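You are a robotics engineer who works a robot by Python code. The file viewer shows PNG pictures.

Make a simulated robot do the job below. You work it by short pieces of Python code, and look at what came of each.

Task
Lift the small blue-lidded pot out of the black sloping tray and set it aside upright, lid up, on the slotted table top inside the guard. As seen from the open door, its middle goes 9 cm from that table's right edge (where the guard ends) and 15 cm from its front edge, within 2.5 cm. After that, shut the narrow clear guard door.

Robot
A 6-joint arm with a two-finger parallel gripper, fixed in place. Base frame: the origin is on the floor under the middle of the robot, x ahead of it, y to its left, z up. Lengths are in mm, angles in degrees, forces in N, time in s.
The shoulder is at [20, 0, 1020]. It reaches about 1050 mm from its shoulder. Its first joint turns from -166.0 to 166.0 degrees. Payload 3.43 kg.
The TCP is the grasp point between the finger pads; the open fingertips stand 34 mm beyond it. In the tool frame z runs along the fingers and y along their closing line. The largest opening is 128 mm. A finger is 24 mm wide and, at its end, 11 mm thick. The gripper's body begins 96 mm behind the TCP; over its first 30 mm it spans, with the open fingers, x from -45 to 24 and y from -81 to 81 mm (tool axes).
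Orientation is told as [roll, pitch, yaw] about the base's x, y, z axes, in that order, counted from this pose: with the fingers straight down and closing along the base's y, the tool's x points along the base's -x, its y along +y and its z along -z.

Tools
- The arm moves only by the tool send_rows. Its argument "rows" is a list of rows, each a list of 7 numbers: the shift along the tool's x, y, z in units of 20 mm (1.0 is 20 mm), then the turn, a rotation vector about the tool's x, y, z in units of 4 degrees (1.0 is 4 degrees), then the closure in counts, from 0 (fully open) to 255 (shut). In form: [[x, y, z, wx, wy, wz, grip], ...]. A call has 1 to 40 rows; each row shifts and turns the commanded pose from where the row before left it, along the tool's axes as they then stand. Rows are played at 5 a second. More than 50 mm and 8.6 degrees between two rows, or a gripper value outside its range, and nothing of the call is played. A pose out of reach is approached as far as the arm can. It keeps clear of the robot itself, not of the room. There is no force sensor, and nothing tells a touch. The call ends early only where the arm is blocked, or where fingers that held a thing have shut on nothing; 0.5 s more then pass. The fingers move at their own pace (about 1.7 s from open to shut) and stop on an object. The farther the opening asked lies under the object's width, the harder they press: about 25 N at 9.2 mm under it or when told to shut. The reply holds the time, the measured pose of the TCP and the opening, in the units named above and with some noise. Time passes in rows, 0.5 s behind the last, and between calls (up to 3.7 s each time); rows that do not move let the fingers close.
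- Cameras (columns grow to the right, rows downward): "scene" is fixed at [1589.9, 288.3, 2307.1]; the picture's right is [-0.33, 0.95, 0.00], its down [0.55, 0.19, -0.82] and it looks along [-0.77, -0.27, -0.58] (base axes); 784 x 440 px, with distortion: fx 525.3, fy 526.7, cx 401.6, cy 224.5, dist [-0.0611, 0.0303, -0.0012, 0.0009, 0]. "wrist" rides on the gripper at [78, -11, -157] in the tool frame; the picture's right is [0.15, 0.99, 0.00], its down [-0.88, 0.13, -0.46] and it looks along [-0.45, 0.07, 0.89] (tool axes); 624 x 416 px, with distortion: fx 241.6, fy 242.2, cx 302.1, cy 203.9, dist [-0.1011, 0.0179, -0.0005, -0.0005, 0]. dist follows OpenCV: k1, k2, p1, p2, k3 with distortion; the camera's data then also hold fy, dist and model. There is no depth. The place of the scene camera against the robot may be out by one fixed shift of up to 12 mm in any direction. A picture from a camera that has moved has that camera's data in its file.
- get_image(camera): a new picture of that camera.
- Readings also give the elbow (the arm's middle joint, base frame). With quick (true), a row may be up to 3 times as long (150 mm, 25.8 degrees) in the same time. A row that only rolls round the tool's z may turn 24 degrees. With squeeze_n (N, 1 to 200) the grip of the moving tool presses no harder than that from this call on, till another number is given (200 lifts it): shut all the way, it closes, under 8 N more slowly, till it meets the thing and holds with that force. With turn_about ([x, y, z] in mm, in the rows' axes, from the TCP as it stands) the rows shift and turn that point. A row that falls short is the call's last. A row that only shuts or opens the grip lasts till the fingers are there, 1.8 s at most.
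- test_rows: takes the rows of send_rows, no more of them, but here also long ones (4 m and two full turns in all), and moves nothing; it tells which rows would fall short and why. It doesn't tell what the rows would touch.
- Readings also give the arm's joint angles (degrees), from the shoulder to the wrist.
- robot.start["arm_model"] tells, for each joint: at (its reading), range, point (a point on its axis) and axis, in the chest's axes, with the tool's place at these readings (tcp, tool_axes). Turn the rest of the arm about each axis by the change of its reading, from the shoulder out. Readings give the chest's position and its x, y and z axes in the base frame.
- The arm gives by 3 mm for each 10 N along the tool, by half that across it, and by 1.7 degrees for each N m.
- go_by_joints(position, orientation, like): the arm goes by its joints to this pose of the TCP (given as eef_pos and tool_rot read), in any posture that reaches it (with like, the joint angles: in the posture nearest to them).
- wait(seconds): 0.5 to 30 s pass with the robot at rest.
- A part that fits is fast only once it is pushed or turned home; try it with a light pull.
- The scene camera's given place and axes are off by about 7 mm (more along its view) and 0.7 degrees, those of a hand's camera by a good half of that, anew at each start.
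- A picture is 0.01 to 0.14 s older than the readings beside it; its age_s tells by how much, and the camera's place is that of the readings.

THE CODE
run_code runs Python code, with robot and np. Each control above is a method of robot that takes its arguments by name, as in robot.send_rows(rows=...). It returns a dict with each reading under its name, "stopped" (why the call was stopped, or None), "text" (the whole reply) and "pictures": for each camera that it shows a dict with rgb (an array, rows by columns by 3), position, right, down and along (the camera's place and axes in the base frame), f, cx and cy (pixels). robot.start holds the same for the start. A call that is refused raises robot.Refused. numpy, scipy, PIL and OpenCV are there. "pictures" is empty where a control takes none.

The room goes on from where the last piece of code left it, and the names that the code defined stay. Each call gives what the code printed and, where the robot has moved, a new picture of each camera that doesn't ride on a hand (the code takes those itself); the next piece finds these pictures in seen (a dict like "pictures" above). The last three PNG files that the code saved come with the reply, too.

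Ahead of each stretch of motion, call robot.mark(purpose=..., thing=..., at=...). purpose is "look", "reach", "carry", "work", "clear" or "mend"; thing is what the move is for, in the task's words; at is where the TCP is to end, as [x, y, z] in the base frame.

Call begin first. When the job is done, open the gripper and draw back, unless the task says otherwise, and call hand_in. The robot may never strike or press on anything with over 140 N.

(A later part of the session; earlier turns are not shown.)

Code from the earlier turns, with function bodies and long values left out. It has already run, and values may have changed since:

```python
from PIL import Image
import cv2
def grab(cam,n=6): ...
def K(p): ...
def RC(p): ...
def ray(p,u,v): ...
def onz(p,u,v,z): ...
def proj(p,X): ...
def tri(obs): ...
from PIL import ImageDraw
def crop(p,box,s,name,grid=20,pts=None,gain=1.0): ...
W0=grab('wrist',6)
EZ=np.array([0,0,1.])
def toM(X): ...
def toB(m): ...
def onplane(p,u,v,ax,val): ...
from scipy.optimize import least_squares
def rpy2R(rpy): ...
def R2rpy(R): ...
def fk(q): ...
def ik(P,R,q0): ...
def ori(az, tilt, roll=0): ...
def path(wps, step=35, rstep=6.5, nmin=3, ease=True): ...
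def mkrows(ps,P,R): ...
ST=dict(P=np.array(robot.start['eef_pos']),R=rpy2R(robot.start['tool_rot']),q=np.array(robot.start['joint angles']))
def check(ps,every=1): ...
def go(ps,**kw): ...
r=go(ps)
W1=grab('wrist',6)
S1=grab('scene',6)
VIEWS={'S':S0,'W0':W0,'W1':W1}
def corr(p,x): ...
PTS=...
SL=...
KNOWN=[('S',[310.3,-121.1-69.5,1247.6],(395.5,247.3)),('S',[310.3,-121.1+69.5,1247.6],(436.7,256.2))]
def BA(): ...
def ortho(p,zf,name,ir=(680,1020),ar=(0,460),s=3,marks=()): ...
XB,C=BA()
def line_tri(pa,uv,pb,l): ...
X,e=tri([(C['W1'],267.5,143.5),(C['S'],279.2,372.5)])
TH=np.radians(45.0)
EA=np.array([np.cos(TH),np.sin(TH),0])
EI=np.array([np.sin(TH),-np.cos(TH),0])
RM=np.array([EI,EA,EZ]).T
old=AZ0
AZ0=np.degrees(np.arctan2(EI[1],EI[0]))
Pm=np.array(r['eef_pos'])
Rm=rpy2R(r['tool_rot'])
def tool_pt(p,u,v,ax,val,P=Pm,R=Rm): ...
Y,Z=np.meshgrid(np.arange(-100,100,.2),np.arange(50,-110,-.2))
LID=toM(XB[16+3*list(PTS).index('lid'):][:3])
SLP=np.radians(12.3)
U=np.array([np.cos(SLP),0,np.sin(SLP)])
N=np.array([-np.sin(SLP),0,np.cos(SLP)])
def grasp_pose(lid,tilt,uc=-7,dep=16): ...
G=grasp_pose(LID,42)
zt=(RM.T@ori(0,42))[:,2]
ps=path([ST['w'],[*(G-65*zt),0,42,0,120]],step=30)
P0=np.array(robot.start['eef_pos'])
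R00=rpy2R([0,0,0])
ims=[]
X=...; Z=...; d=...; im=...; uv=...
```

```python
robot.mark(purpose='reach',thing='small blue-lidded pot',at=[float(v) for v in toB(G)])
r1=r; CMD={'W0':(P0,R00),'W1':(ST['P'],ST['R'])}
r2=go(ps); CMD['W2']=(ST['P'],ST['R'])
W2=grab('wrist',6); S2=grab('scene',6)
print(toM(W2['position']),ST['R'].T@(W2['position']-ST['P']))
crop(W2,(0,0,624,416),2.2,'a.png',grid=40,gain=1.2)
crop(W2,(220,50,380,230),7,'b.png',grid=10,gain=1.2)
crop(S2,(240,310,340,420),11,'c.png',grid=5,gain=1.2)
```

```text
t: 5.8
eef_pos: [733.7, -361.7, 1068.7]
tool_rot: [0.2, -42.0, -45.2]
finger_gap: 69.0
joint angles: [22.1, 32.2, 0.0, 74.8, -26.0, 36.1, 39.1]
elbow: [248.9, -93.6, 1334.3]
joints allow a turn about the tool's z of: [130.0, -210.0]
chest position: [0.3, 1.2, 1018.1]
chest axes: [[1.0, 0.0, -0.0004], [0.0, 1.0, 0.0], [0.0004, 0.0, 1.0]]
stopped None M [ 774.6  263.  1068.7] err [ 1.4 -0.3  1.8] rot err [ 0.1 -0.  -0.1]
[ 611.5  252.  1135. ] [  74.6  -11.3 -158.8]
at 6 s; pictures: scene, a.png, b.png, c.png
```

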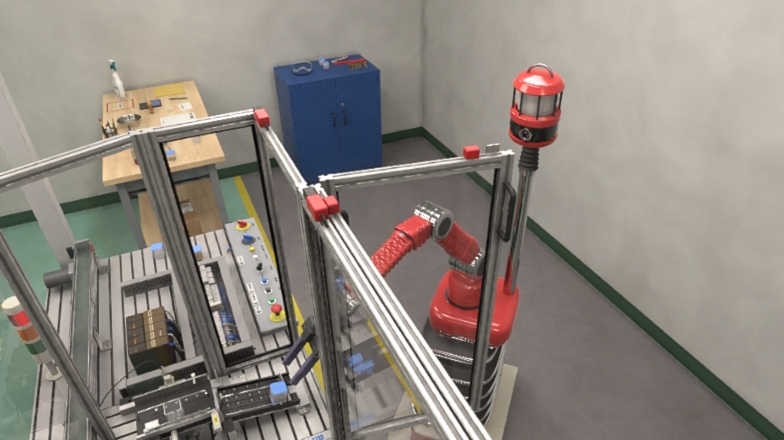

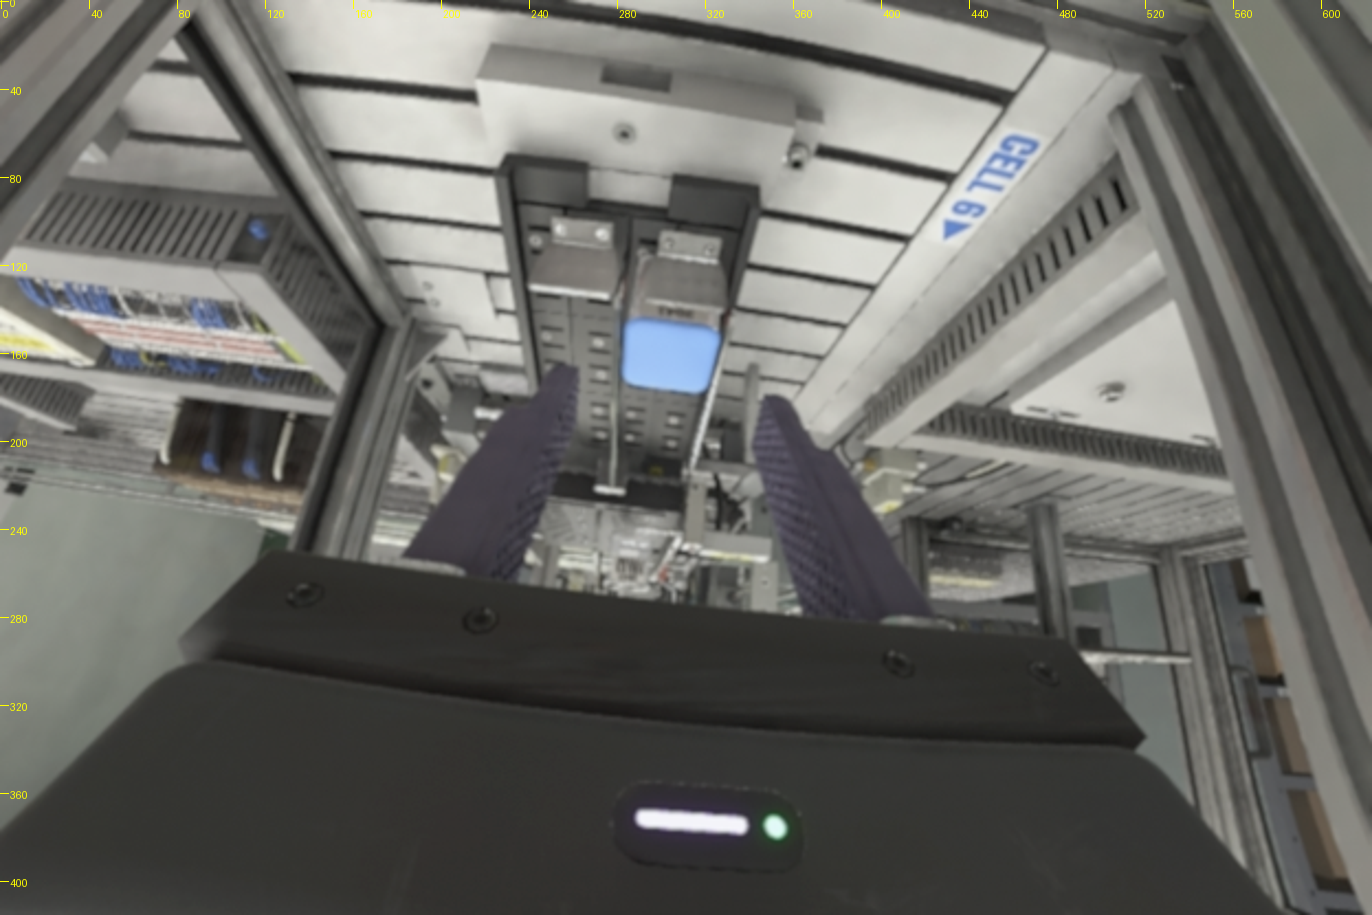

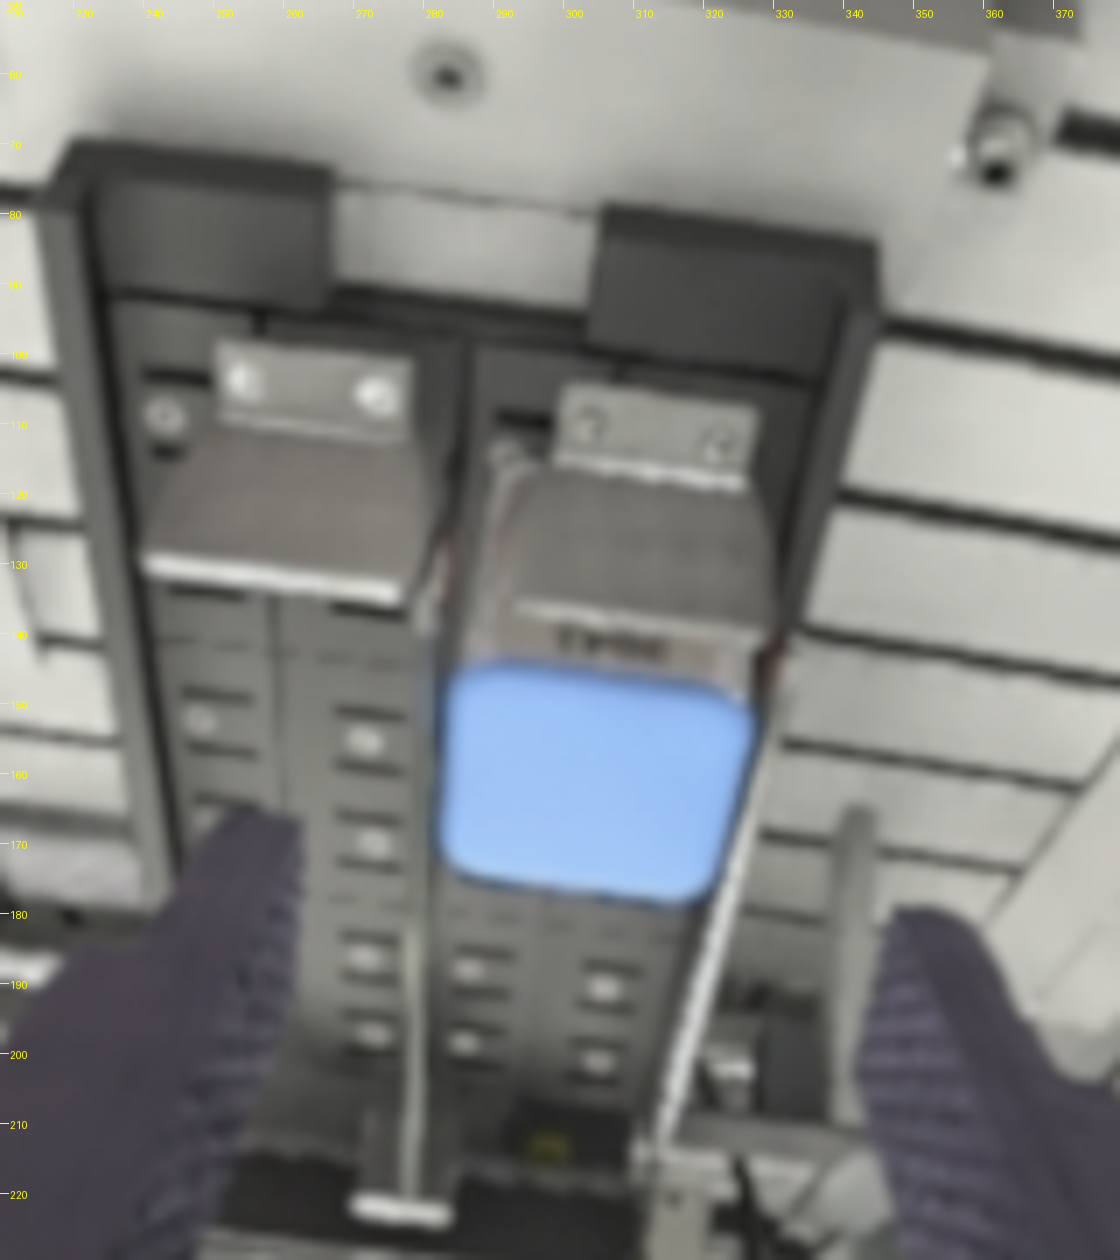

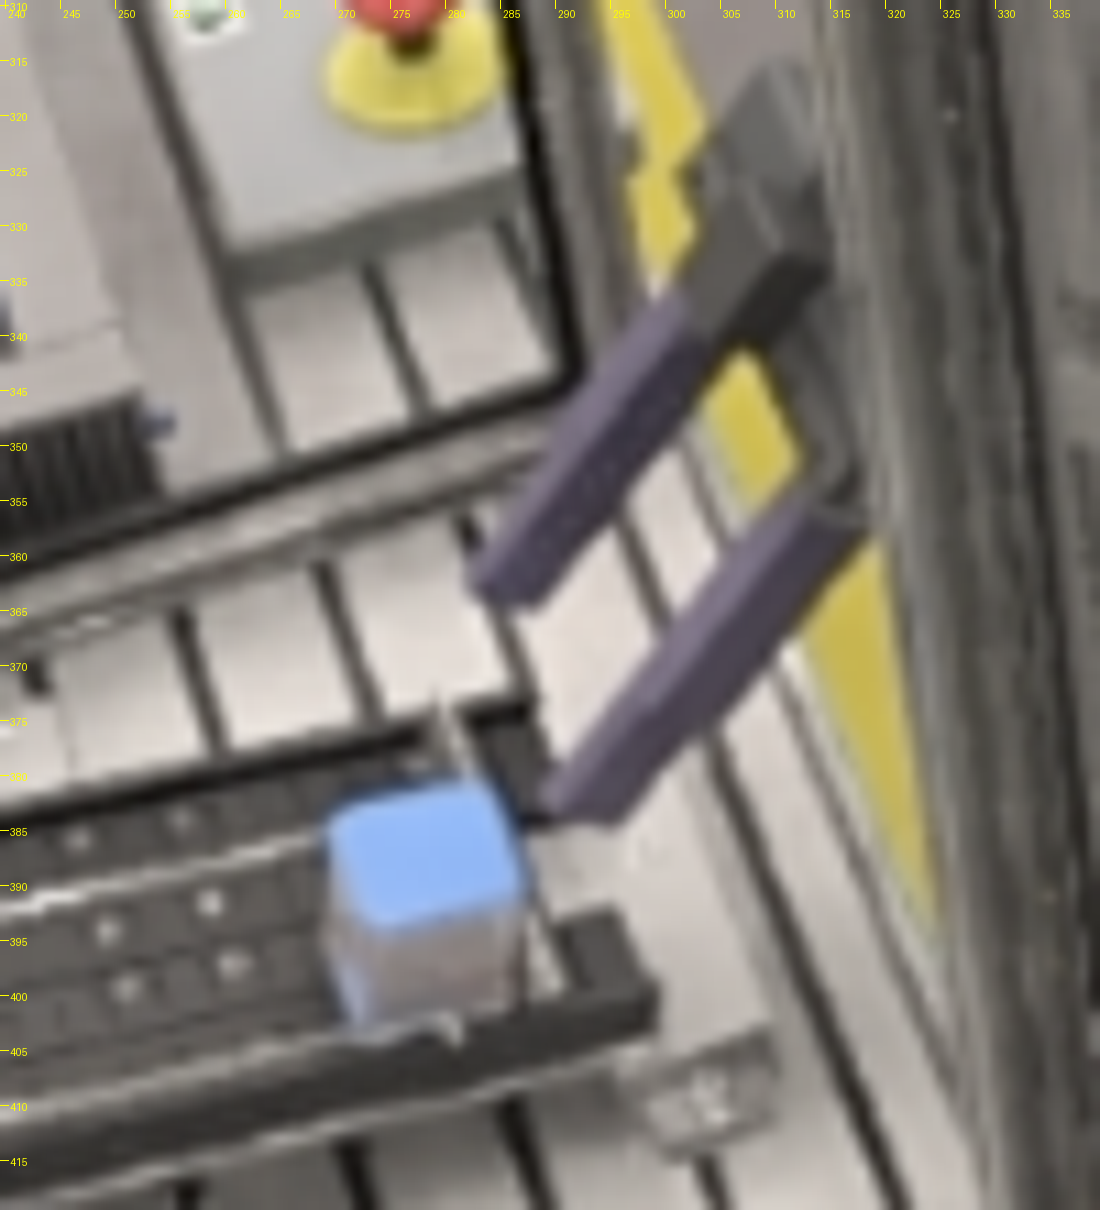

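```python
VIEWS['W2']=W2
for n,uv in dict(screw=(283.5,60.3),bluething=(117,103.3),R1=(248.3,152),M1=(271.7,155.2),M2=(272.6,169.7),M3=(271.7,186),M4=(272.6,197),L3=(286.5,187.9),L4=(285.8,198.5),lid=(304.0,161.8),blkA=(267,77),blkB=(305.5,82),plateL=(216.5,35)).items(): PTS[n]['W2']=uv
PTS['T']=dict(W1=(288.5,215),S=(220.5,395),W2=(277,222.3))
PTS['stopR']=dict(W1=(267.5,143.5),S=(279.2,372.5),W2=(240,130.3))
PTS['rodend']=dict(W1=(295.7,149),W2=(280.5,137.5))
PTS['fRn']=dict(W2=(262.3,166.3),S=(288,365.2));PTS['fRf']=dict(W2=(260,192),S=(283.3,363.7));PTS['fLf']=dict(W2=(341.5,202),S=(288.5,381.3))
SL['W2']=[(0,340,14.5),(0,450,44),(1,140,36),(1,212,43),(1,378,69),(1,428,79.5),(2,155,70.5),(2,222,77.5),(2,348,96.5),(2,378,101.8),(3,222,103),(3,342,120.5),(3,378,126.2),(4,226,124),(4,336,139.7),(4,378,146.8),(5,333,155.7),(5,372,162)]
Pc,Rc=CMD['W2'];Pc=(Pc+np.array(r2['eef_pos']))/2
PRI={'fRn':Pc+Rc@[11,-34.3,33],'fRf':Pc+Rc@[-11,-34.3,33],'fLf':Pc+Rc@[-11,34.3,33]}
def BA():
    names=list(PTS);vs=list(VIEWS);nv=3*len(vs);o=16+nv
    X0=[tri([(VIEWS[k],*uv) for k,uv in PTS[n].items()])[0] for n in names]
    def cams(x): return {k:corr(VIEWS[k],(x[:6] if k=='S' else x[6:12])+np.r_[x[16+3*j:19+3*j],0,0,0]) for j,k in enumerate(vs)}
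    def f(x):
        C=cams(x);res=[x[:3]/[7,7,10],x[3:6]/.5,x[6:9]/3,x[9:12]/.3,x[16:o]/1.]
        z0,i0,pitch,th=x[12:16]
        ei=np.array([np.sin(np.radians(th)),-np.cos(np.radians(th)),0])
        for k,L in SL.items():
            for n,u,v in L:
                X=onz(C[k],u,v,z0);Xp=X-ei*(X@ei-i0-pitch*n)
                d=proj(C[k],Xp)[0]-(u,v);res.append([np.linalg.norm(d)*np.sign(X@ei-i0-pitch*n)/.6])
        for k,X,uv in KNOWN: res.append((proj(C[k],X)[0]-uv)/.7)
        for j,n in enumerate(names):
            X=x[o+3*j:o+3+3*j]
            for k,uv in PTS[n].items(): res.append((proj(C[k],X)[0]-uv)/.6)
            if n in PRI: res.append((X-PRI[n])/1.8)
        return np.concatenate(res)
    s=least_squares(f,np.r_[np.zeros(12),903,738,45,45,np.zeros(nv),np.ravel(X0)],loss='soft_l1')
    x=s.x;sd=np.sqrt(np.diag(np.linalg.inv(s.jac.T@s.jac)))
    with np.printoptions(precision=2): print('cost',s.cost,'scene',x[:6],'wrist',x[6:12],'table',x[12:16],'sd',sd[12:16])
    out={}
    for j,n in enumerate(names): out[n]=toM(x[o+3*j:o+3+3*j]);print(n,out[n],sd[o+3*j:o+3+3*j])
    return x,cams(x),out
XB,C,M=BA();z0=XB[12]
print({k:toM(v) for k,v in PRI.items()})
print('divider',[line_tri(C['W2'],uv,C['S'],[(222,396),(263,387)]) for uv in [(278.6,218),(278.3,185),(280,145)]])
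print('left white',[line_tri(C['W2'],uv,C['S'],[(226,414),(265,405)]) for uv in [(314.5,210),(324,175),(330,148)]])
LID=M['lid']
ortho(C['W2'],lambda I:LID[2]+.218*(I-LID[0]),'c.png',ir=(780,890),ar=(200,320),s=8)
ortho(C['W2'],z0,'a.png',ar=(0,340),marks=[(863,124,25)])
for n,(u,v) in dict(corner=(152,28),e1=(180,30),e2=(275,41.5),rail1=(179.5,47.5),rail2=(204,117)).items(): print(n,onplane(C['W1'],u,v,2,z0))
```

```text
cost 23.38676631242044 scene [-2.22 -3.01 -5.02  0.12  0.54  0.23] wrist [-0.09 -2.31 -1.48 -0.2   0.17  0.19] table [898.73 739.04  45.2   45.13] sd [1.97 1.5  0.29 0.21]
estop [ 749.6 -102.6  970. ] [1.8 2.5 2.4]
bluething [864.6  11.2 927.8] [1.4 2.7 2.5]
screw [771.2 230.5 926.6] [1.8 2.  2.8]
screw2 [777.7 310.8 911.4] [1.9 1.8 2.3]
R1 [892.5 191.5 959.4] [1.7 2.2 2. ]
R2 [921.2 191.7 966.1] [1.8 2.3 2.2]
R3 [960.3 193.3 974.5] [1.9 2.4 2.2]
R4 [989.3 193.6 980.4] [1.9 2.5 2.3]
lid [834.6 264.3 997.7] [1.9 1.8 1.8]
blkA [788.5 214.7 932.5] [2.1 2.6 3.6]
blkB [785.4 254.2 934.6] [1.8 1.8 2.5]
plateL [755.1 168.3 925.5] [1.5 2.4 3. ]
M1 [891.8 223.3 959.7] [1.8 2.1 2. ]
M2 [920.5 225.4 965.9] [1.8 2.2 2. ]
M3 [959.9 225.  974.1] [1.9 2.2 2. ]
M4 [988.8 227.1 980.4] [1.9 2.3 2. ]
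L3 [958.7 248.2 974.2] [1.9 2.2 1.9]
L4 [987.1 249.5 980.9] [2.  2.2 2. ]
corner2 [703.2  28.5 892.5] [1.7 3.1 4. ]
T [ 998.5  239.6 1020.9] [2.  2.3 1.8]
stopR [816.4 194.5 981.9] [1.8 2.5 2.3]
rodend [821.5 236.2 980.5] [10.7 11.8 11.5]
fRn [ 787.9  227.6 1035.6] [1.3 1.4 1.3]
fRf [ 803.4  227.7 1052. ] [1.5 1.5 1.3]
fLf [ 804.5  299.7 1050.9] [1.7 1.4 1.2]
{'fRn': array([ 787.8,  228.9, 1035.9]), 'fRf': array([ 804.1,  228.9, 1050.6]), 'fLf': array([ 804.1,  297.5, 1050.6])}
divider [array([ 986.3,  242. , 1016.7]), array([906.3, 237.4, 995.6]), array([835.5, 236. , 980. ])]
left white [array([973.9, 297.8, 999.5]), array([889.6, 295.8, 979.9]), array([844.6, 293.5, 967.9])]
corner [714.9  33.4 898.7]
e1 [714.1  70.8 898.7]
e2 [714.5 192.5 898.7]
rail1 [739.2  61.9 898.7]
rail2 [875.1  61.8 898.7]
at 6 s; pictures: c.png, a.png
```

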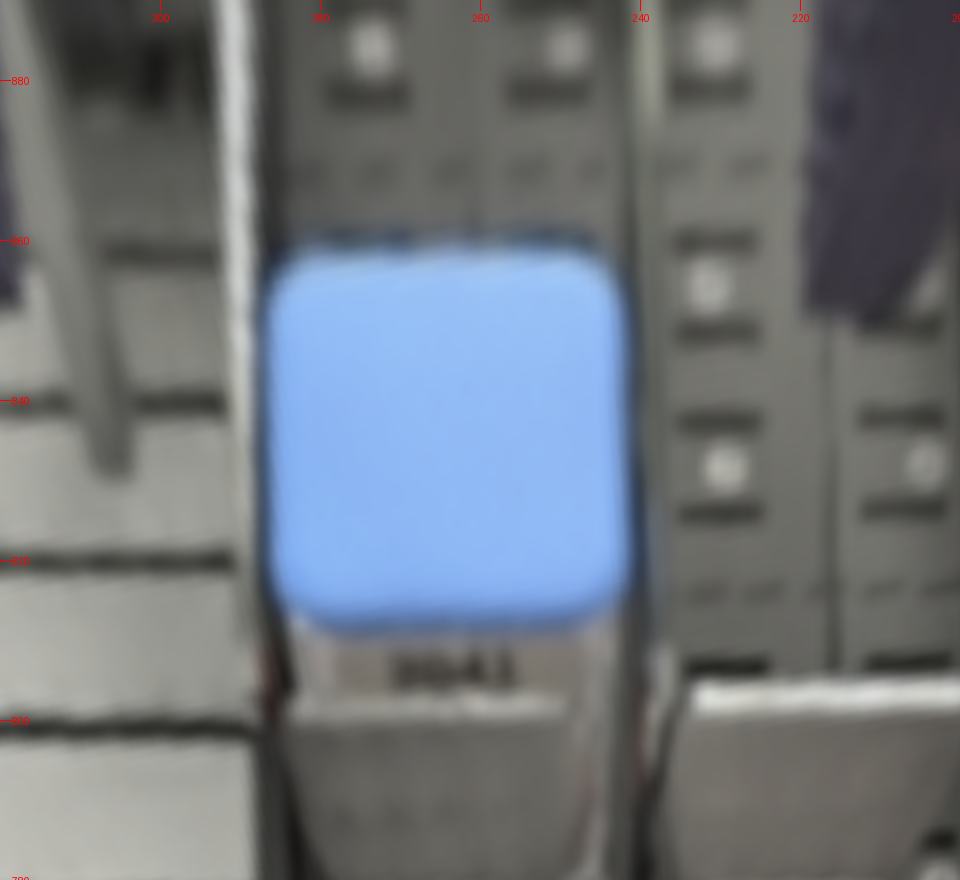

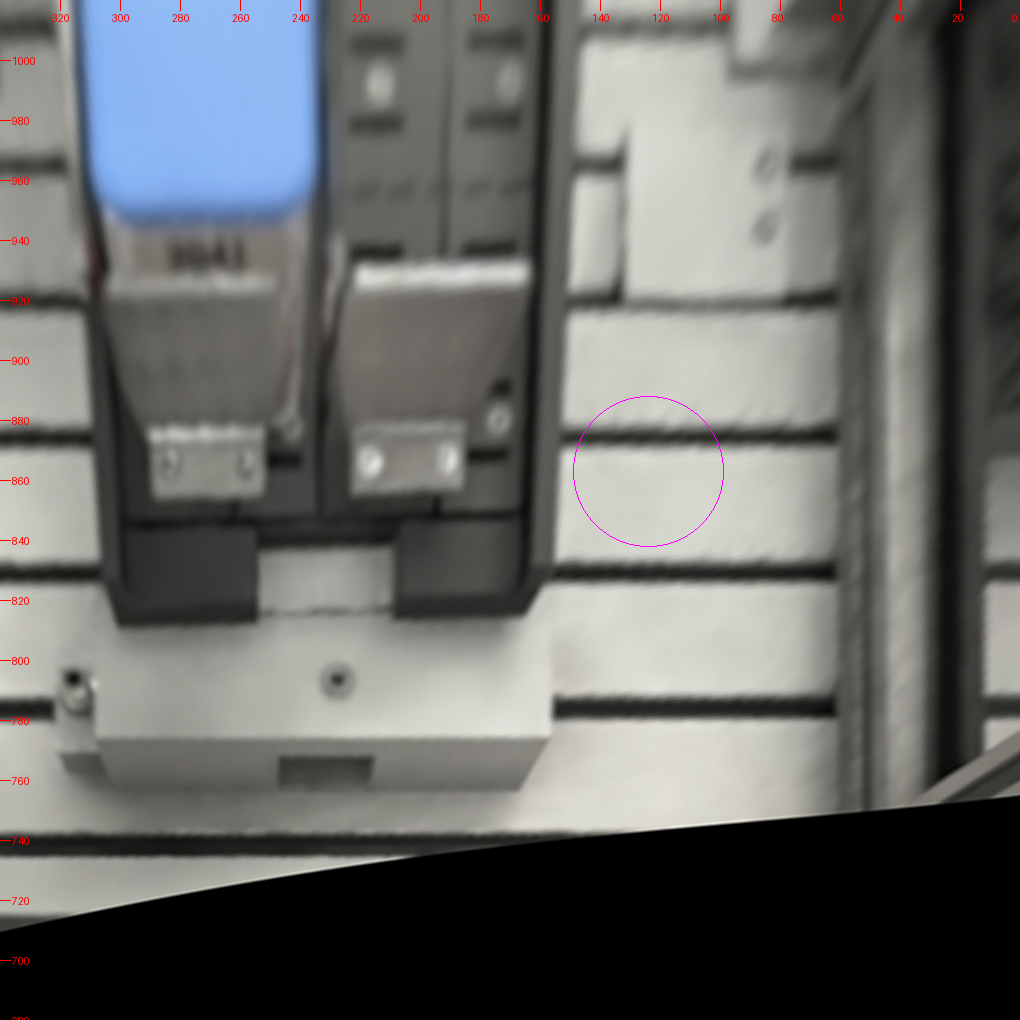

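```python
LID=np.array([835.0,264.0,998.0])
G=grasp_pose(LID,42,uc=-6,dep=15);print(G)
robot.mark(purpose='reach',thing='small blue-lidded pot',at=[float(v) for v in toB(G)])
ps=path([ST['w'],[*G,0,42,0,130]],step=18)
ps=np.vstack([ps,[*G,0,42,0,130],[*G,0,42,0,255]])
r3=go(ps,squeeze_n=16); CMD['W3']=(ST['P'],ST['R'])
W3=grab('wrist',4); S3=grab('scene',4)
crop(W3,(200,30,400,230),6,'b.png',grid=10,gain=1.2)
crop(S3,(240,330,330,420),12,'c.png',grid=5,gain=1.2)
```

```text
[ 818.5  264.  1015.4]
t: 8.9
eef_pos: [765.7, -391.5, 1016.5]
tool_rot: [-0.1, -42.3, -45.1]
finger_gap: 43.4
joint angles: [23.5, 40.6, 0.0, 68.2, -26.5, 33.9, 38.8]
elbow: [286.9, -111.6, 1294.1]
joints allow a turn about the tool's z of: [130.0, -210.0]
chest position: [0.3, 1.2, 1018.1]
chest axes: [[1.0, 0.0, -0.0004], [0.0, 1.0, 0.0], [0.0004, 0.0, 1.0]]
stopped None M [ 818.3  264.6 1016.5] err [-0.2  0.6  1.1] rot err [-0.1 -0.3 -0.2]
at 9 s; pictures: scene, b.png, c.png
```

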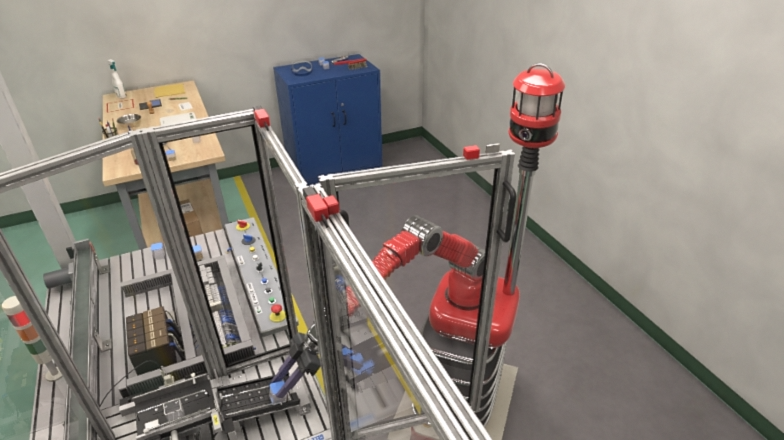

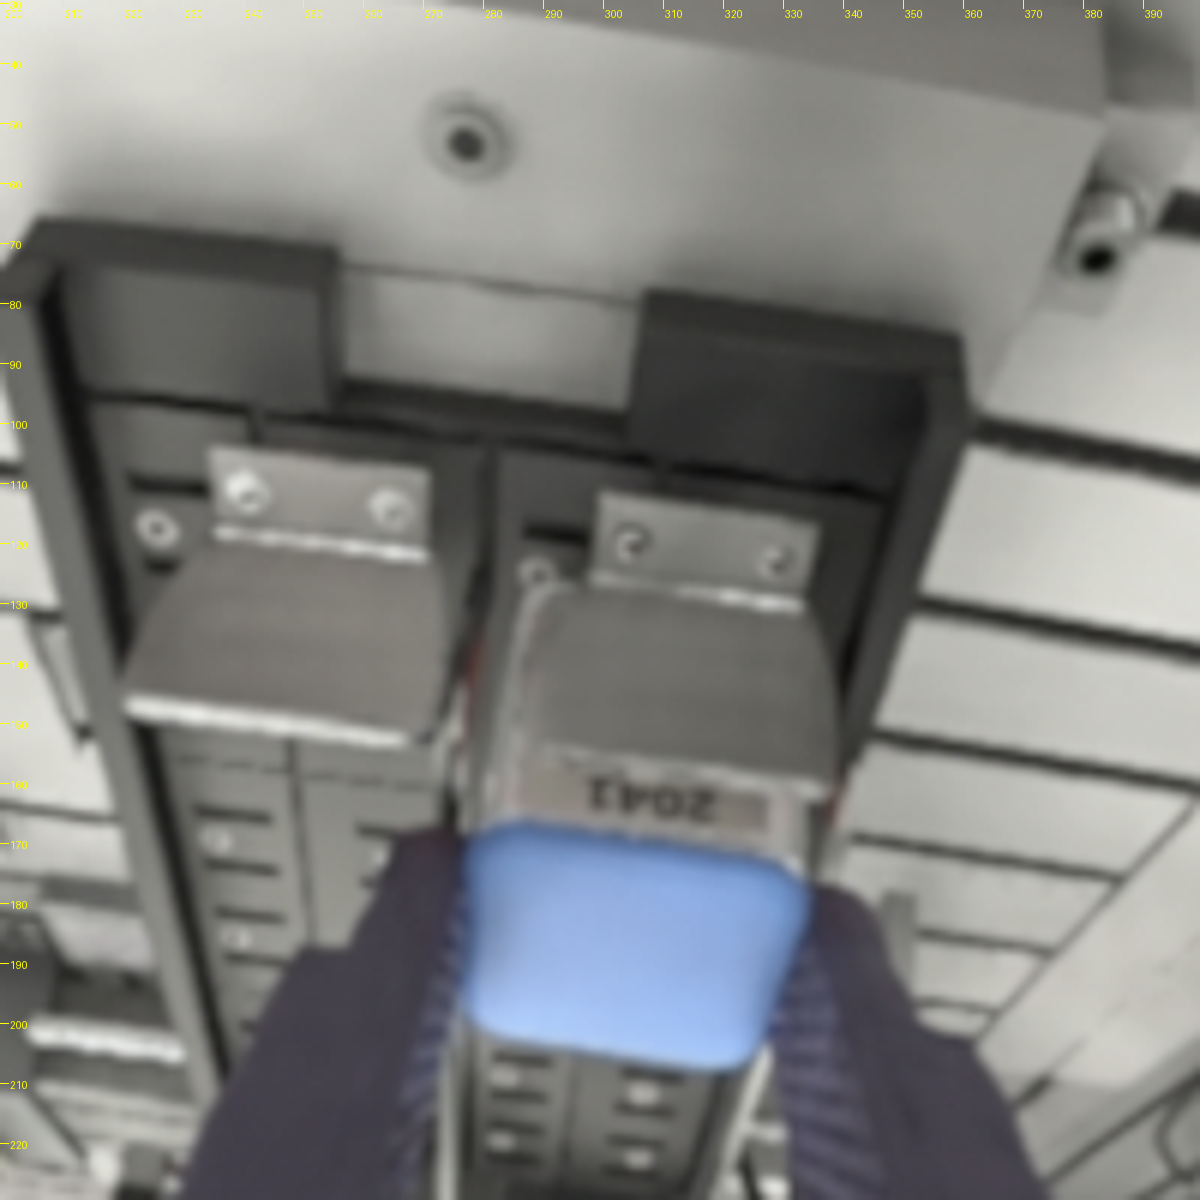

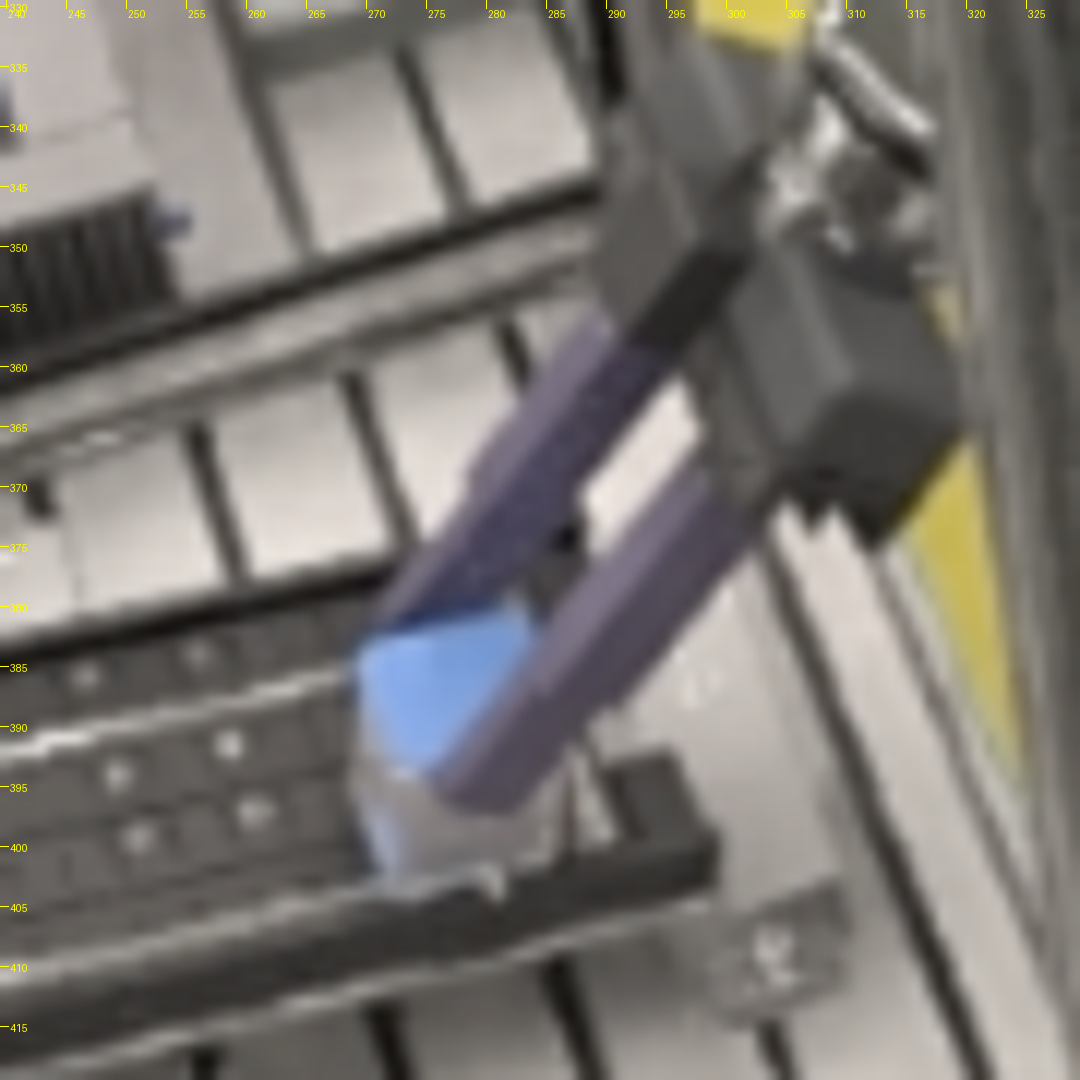

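```python
def RMt(az,t,ro=0): return RM.T@ori(az,t,ro)
lid_t=RMt(0,42).T@(LID-G);print(lid_t)
def bylid(ps):
    ps=np.array(ps,float).copy()
    for x in ps: x[:3]=x[:3]-RMt(*x[3:6])@lid_t
    return ps
TGT=np.array([864.,122.,949.])
ps=bylid(path([[*LID,0,42,0,255],[832,264,1040,0,42,0,255],[836,250,1068,-1,39,0,255],[850,185,1070,-8,33,0,255],[862,132,1048,-13,30,0,255],[864,122,1005,-14,29.8,0,255]],step=20))
check(ps,2)
PL=bylid([[*TGT,-14,29.8,0,255]])[0];print(PL)
robot.mark(purpose='carry',thing='small blue-lidded pot',at=[float(v) for v in toB(PL[:3])])
r4=go(ps); CMD['W4']=(ST['P'],ST['R'])
W4=grab('wrist',4); S4=grab('scene',6)
crop(W4,(0,0,624,416),2.2,'a.png',grid=40,gain=1.2)
crop(W4,(230,80,390,230),7,'b.png',grid=10,gain=1.0)
crop(S4,(220,290,330,410),10,'c.png',grid=5,gain=1.2)
```

```text
[-0.6  0.  23.9]
0 [ 817.5  264.  1022.1    0.    42.     0.   255. ] q [ 23.6  40.5  67.7 -25.5  34.5  37.7] e0.0 elb [ 282.7  120.3 1296.4] wr [ 649.5  264.  1208.7]
2 [ 815.5  264.  1054.1    0.    42.     0.   255. ] q [ 23.6  39.2  65.4 -23.5  37.8  35.2] e0.0 elb [ 276.4  118.2 1303.1] wr [ 647.6  264.  1240.7]
4 [ 820.8  249.2 1086.4   -1.1   38.8    0.   255. ] q [ 25.   40.4  57.4 -18.1  46.7  29.4] e0.0 elb [ 284.6  113.9 1296.9] wr [ 663.4  252.2 1281.9]
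6 [ 829.5  215.7 1088.9   -4.8   35.3    0.   255. ] q [ 27.4  43.1  51.1 -15.8  53.7  28.1] e0.0 elb [ 300.5  105.9 1283.3] wr [ 685.1  227.8 1293.8]
8 [ 838.8  178.1 1089.1   -8.9   32.4    0.   255. ] q [ 30.1  46.   44.9 -14.5  59.7  27.8] e0.0 elb [ 317.2   95.6 1267.5] wr [ 705.9  198.9 1301.1]
10 [ 848.1  141.9 1075.4  -12.3   30.3    0.   255. ] q [ 32.8  48.8  41.2 -13.6  62.7  27.9] e0.0 elb [ 331.9   83.9 1252. ] wr [ 724.4  168.9 1292.2]
12 [ 851.4  127.6 1048.8  -13.7   29.8    0.   255. ] q [ 33.8  49.1  44.2 -14.1  59.9  29.1] e0.0 elb [ 334.5   78.7 1249.9] wr [ 730.   157.2 1266.5]
14 [ 851.9  125.  1025.5  -14.    29.8    0.   255. ] q [ 33.9  49.2  47.4 -14.6  56.8  30.2] e0.0 elb [ 334.8   77.7 1249.7] wr [ 730.9  155.2 1243.3]
every row is in reach
[851.9 125.  969.5 -14.   29.8   0.  255. ]
t: 12.4
eef_pos: [691.0, -514.9, 1026.8]
tool_rot: [-0.1, -29.9, -58.9]
finger_gap: 43.4
joint angles: [33.9, 49.0, 0.0, 47.4, -14.5, 57.0, 30.1]
elbow: [290.9, -183.6, 1252.4]
joints allow a turn about the tool's z of: [140.0, -200.0]
chest position: [0.3, 1.2, 1018.1]
chest axes: [[1.0, 0.0, -0.0004], [0.0, 1.0, 0.0], [0.0004, 0.0, 1.0]]
stopped None M [ 852.7  124.5 1026.8] err [ 0.8 -0.5  1.3] rot err [-0.1 -0.1  0.1]
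at 12 s; pictures: scene, a.png, b.png, c.png
```

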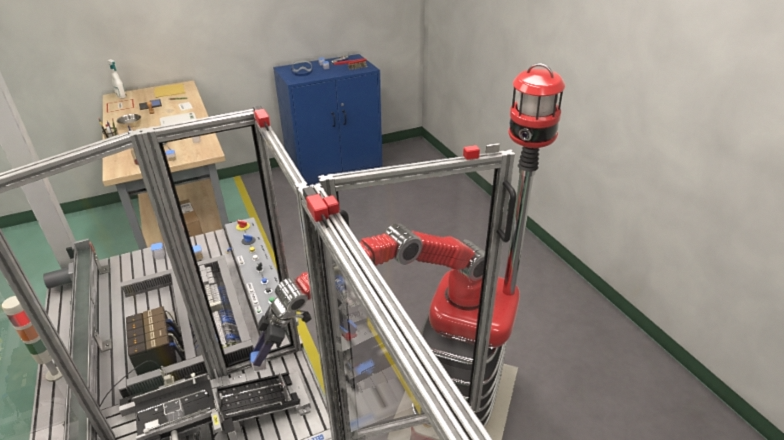

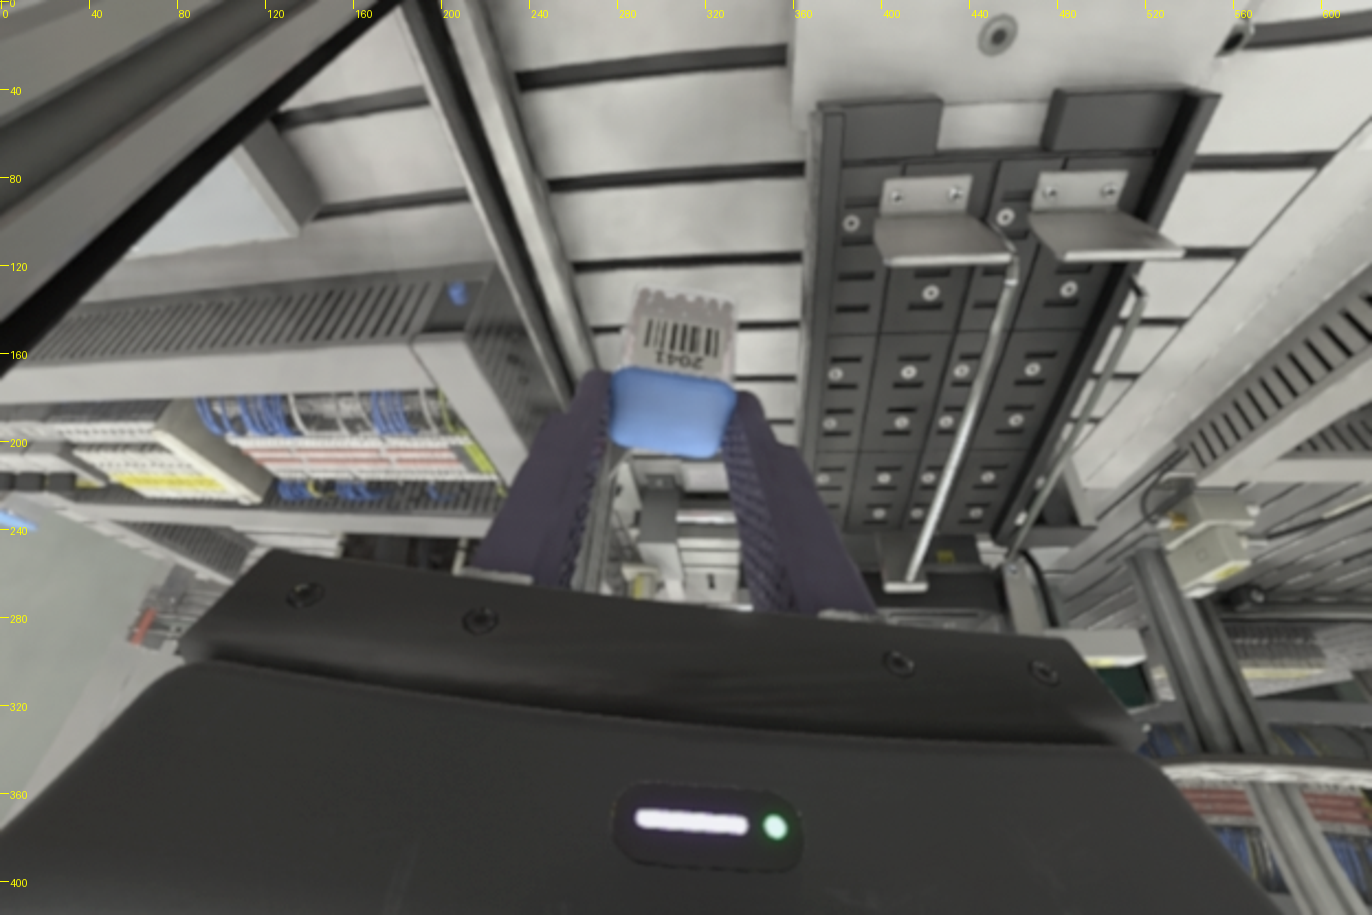

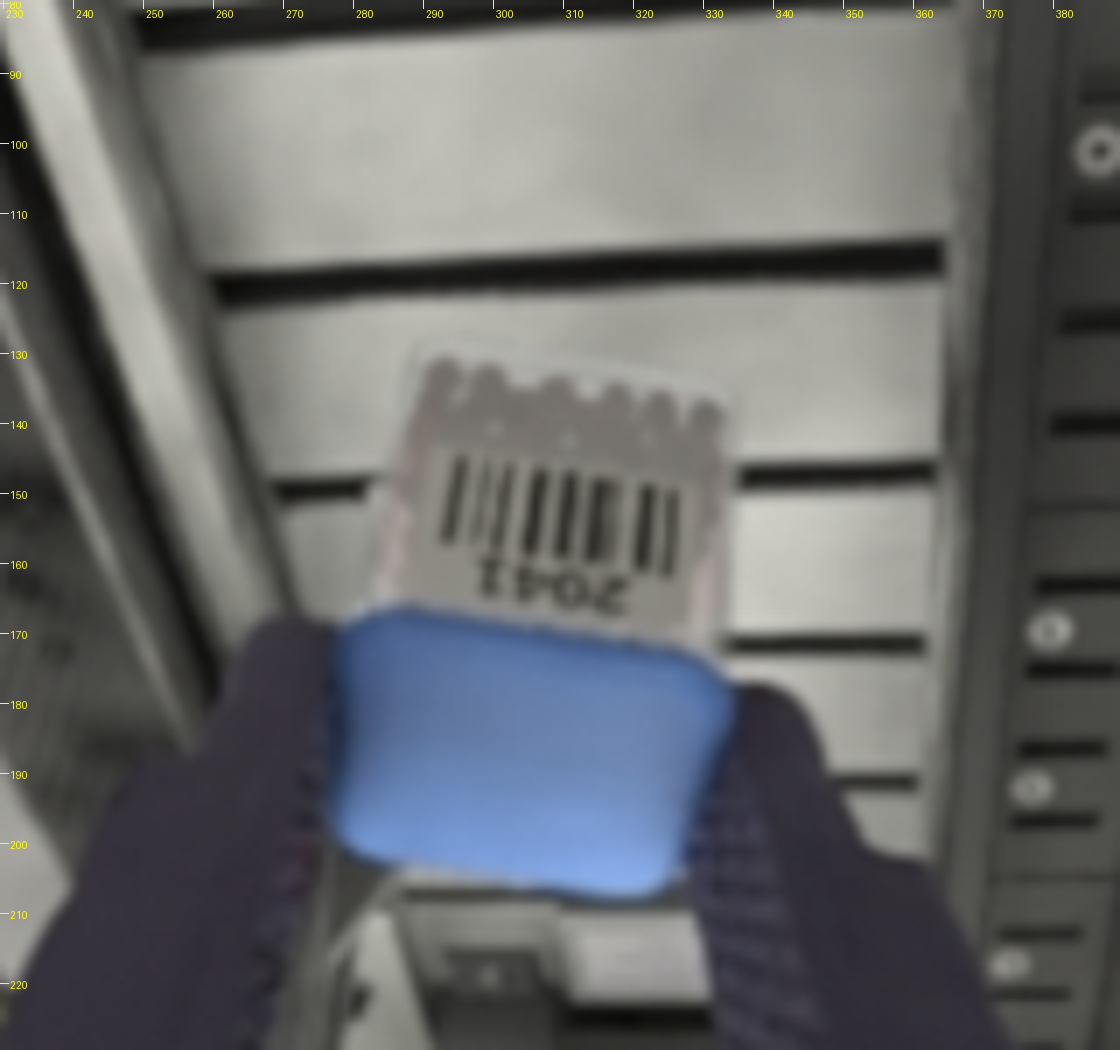

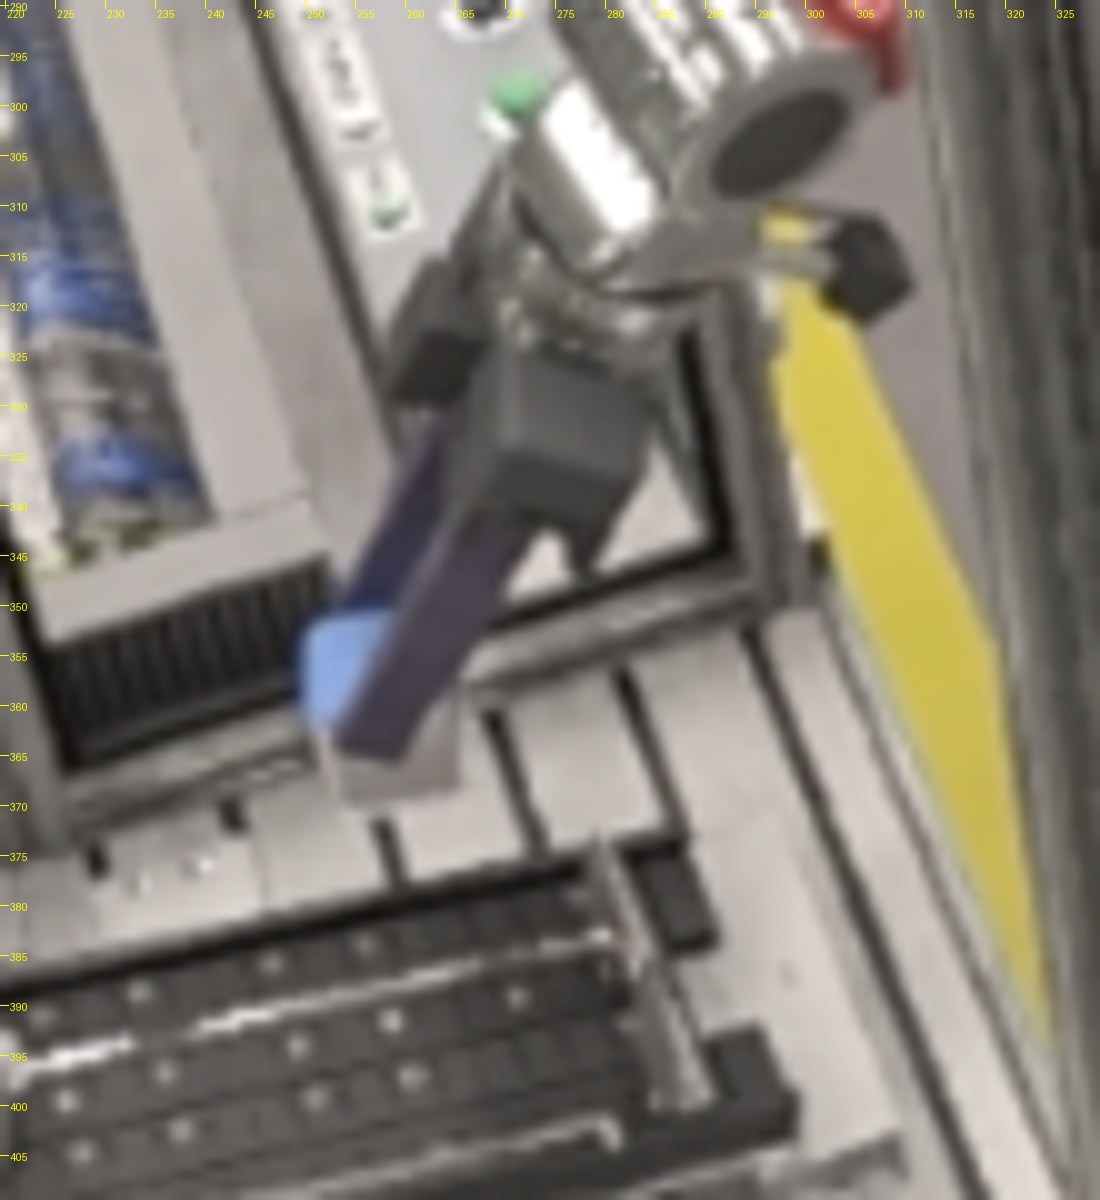

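```python
VIEWS['W4']=W4
for n,uv in dict(screw=(453,16.3),bluething=(207.5,132.7),R1=(379.6,169.5),R2=(377,192),R3=(374,217),M1=(412.5,168.6),M2=(409.5,191.5),M3=(401.3,217),M4=(399,233),L3=(421.5,216.7),T=(411,266.5)).items(): PTS[n]['W4']=uv
SL['W4']=[(1,240,36),(1,355,24.5),(2,252,84),(2,363,76),(3,263,121),(3,362,116),(4,271,149.7),(4,361,146.8),(5,336,171.5),(5,360,171.2),(6,355,191.2)]
XB,C,M=BA();z0=XB[12]
c=(toM(CMD['W4'][0])+toM(r4['eef_pos']))/2+RMt(-14,29.8)@lid_t;print('lid',c)
fw=np.array([np.cos(np.radians(-14)),np.sin(np.radians(-14)),0])
for off in (22,20.5):
  for uv in [(311,131),(290,128.5),(333,135),(306,168.5)]:
    o=toM(C['W4']['position']);d=toM(ray(C['W4'],*uv));print(off,uv,o+d*((c-off*fw-o)@fw)/(d@fw))
print('rail',[onplane(C['W4'],u,v,2,z0) for u,v in [(235,36),(249,84),(260,121),(268.5,150)]])
print('tray side',[onplane(C['W4'],u,v,1,172) for u,v in [(365.5,77),(364,116),(363,147),(360.5,191)]],toM(C['W4']['position']))
```

```text
cost 25.656895378227254 scene [-2.03 -2.99 -3.62  0.13  0.55  0.22] wrist [-0.34 -2.28 -0.87 -0.18  0.17  0.21] table [899.37 739.34  45.09  45.17] sd [1.6  1.34 0.24 0.19]
estop [ 749.8 -101.9  970.4] [1.5 2.4 2.4]
bluething [864.   11.7 928.5] [1.2 2.4 2.3]
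screw [772.3 230.4 926.1] [1.4 1.4 1.7]
screw2 [777.8 310.7 911.9] [1.9 1.7 2.2]
R1 [892.7 191.6 959.9] [1.6 1.8 1.7]
R2 [920.9 192.1 966.8] [1.8 1.9 1.8]
R3 [960.  193.4 974.7] [1.8 2.  1.8]
R4 [989.  193.8 980.8] [1.9 2.4 2.1]
lid [834.5 264.3 998.1] [1.8 1.8 1.7]
blkA [788.4 214.8 933.2] [2.  2.6 3.4]
blkB [785.4 254.2 935.2] [1.7 1.7 2.3]
plateL [755.1 168.6 926.2] [1.4 2.3 2.8]
M1 [891.7 223.4 960.1] [1.6 1.7 1.7]
M2 [919.7 225.8 966.9] [1.8 1.8 1.7]
M3 [959.7 225.2 974.6] [1.8 1.9 1.7]
M4 [988.1 227.5 981.1] [1.9 2.  1.7]
L3 [958.5 248.3 974.7] [1.8 1.9 1.7]
L4 [986.9 249.6 981.3] [1.9 2.2 1.8]
corner2 [703.5  28.9 893. ] [1.4 3.  3.9]
T [ 998.4  239.5 1021. ] [1.9 2.  1.6]
stopR [816.3 194.7 982.3] [1.8 2.5 2.2]
rodend [821.4 236.3 981. ] [10.7 11.8 11.5]
fRn [ 787.9  227.7 1035.8] [1.3 1.4 1.2]
fRf [ 803.4  227.8 1052.3] [1.5 1.5 1.3]
fLf [ 804.5  299.6 1051.1] [1.7 1.4 1.2]
lid [ 864.4  121.8 1005.7]
22 (311, 131) [843.1 127.3 959.4]
22 (290, 128.5) [838.8 109.8 960.4]
22 (333, 135) [847.8 146.  960. ]
22 (306, 168.5) [ 842.8  126.1 1002.6]
20.5 (311, 131) [844.6 127.1 957.6]
20.5 (290, 128.5) [840.2 109.4 958.6]
20.5 (333, 135) [849.3 146.  958.2]
20.5 (306, 168.5) [ 844.3  125.8 1001.3]
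rail [array([783.8,  63. , 899.4]), array([829.2,  62.7, 899.4]), array([874.6,  62.5, 899.4]), array([920. ,  62.1, 899.4])]
tray side [array([809. , 172. , 937.9]), array([836.2, 172. , 950.7]), array([858.2, 172. , 964.5]), array([898.4, 172. , 982.3])] [ 708.1  148.3 1124.6]
at 12 s; pictures: none, as the robot has not moved
```

```python
PL=ST['w'].copy();PL[2]-=60;PL[1]+=0.5
robot.mark(purpose='carry',thing='small blue-lidded pot',at=[float(v) for v in toB(PL[:3])])
w0=ST['w'].copy()
ps=np.array([w0+(PL-w0)*f for f in (.1,.3,.52,.72,.86,.95,1)])
r5=go(ps); CMD['W5']=(ST['P'],ST['R'])
W5=grab('wrist',4); S5=grab('scene',6)
crop(W5,(230,80,390,230),7,'b.png',grid=10,gain=1.0)
crop(S5,(220,290,330,410),10,'c.png',grid=5,gain=1.2)
```

```text
t: 14.0
eef_pos: [692.1, -515.2, 969.9]
tool_rot: [-0.2, -30.1, -58.8]
finger_gap: 43.4
joint angles: [33.8, 50.0, 0.0, 53.8, -16.2, 49.8, 32.7]
elbow: [295.9, -183.0, 1247.5]
joints allow a turn about the tool's z of: [140.0, -200.0]
chest position: [0.3, 1.2, 1018.1]
chest axes: [[1.0, 0.0, -0.0003], [0.0, 1.0, 0.0], [0.0003, 0.0, 1.0]]
stopped None M [853.7 125.1 969.9] err [ 1.8 -0.4  4.4] rot err [-0.2 -0.2  0.1]
at 14 s; pictures: scene, b.png, c.png
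```

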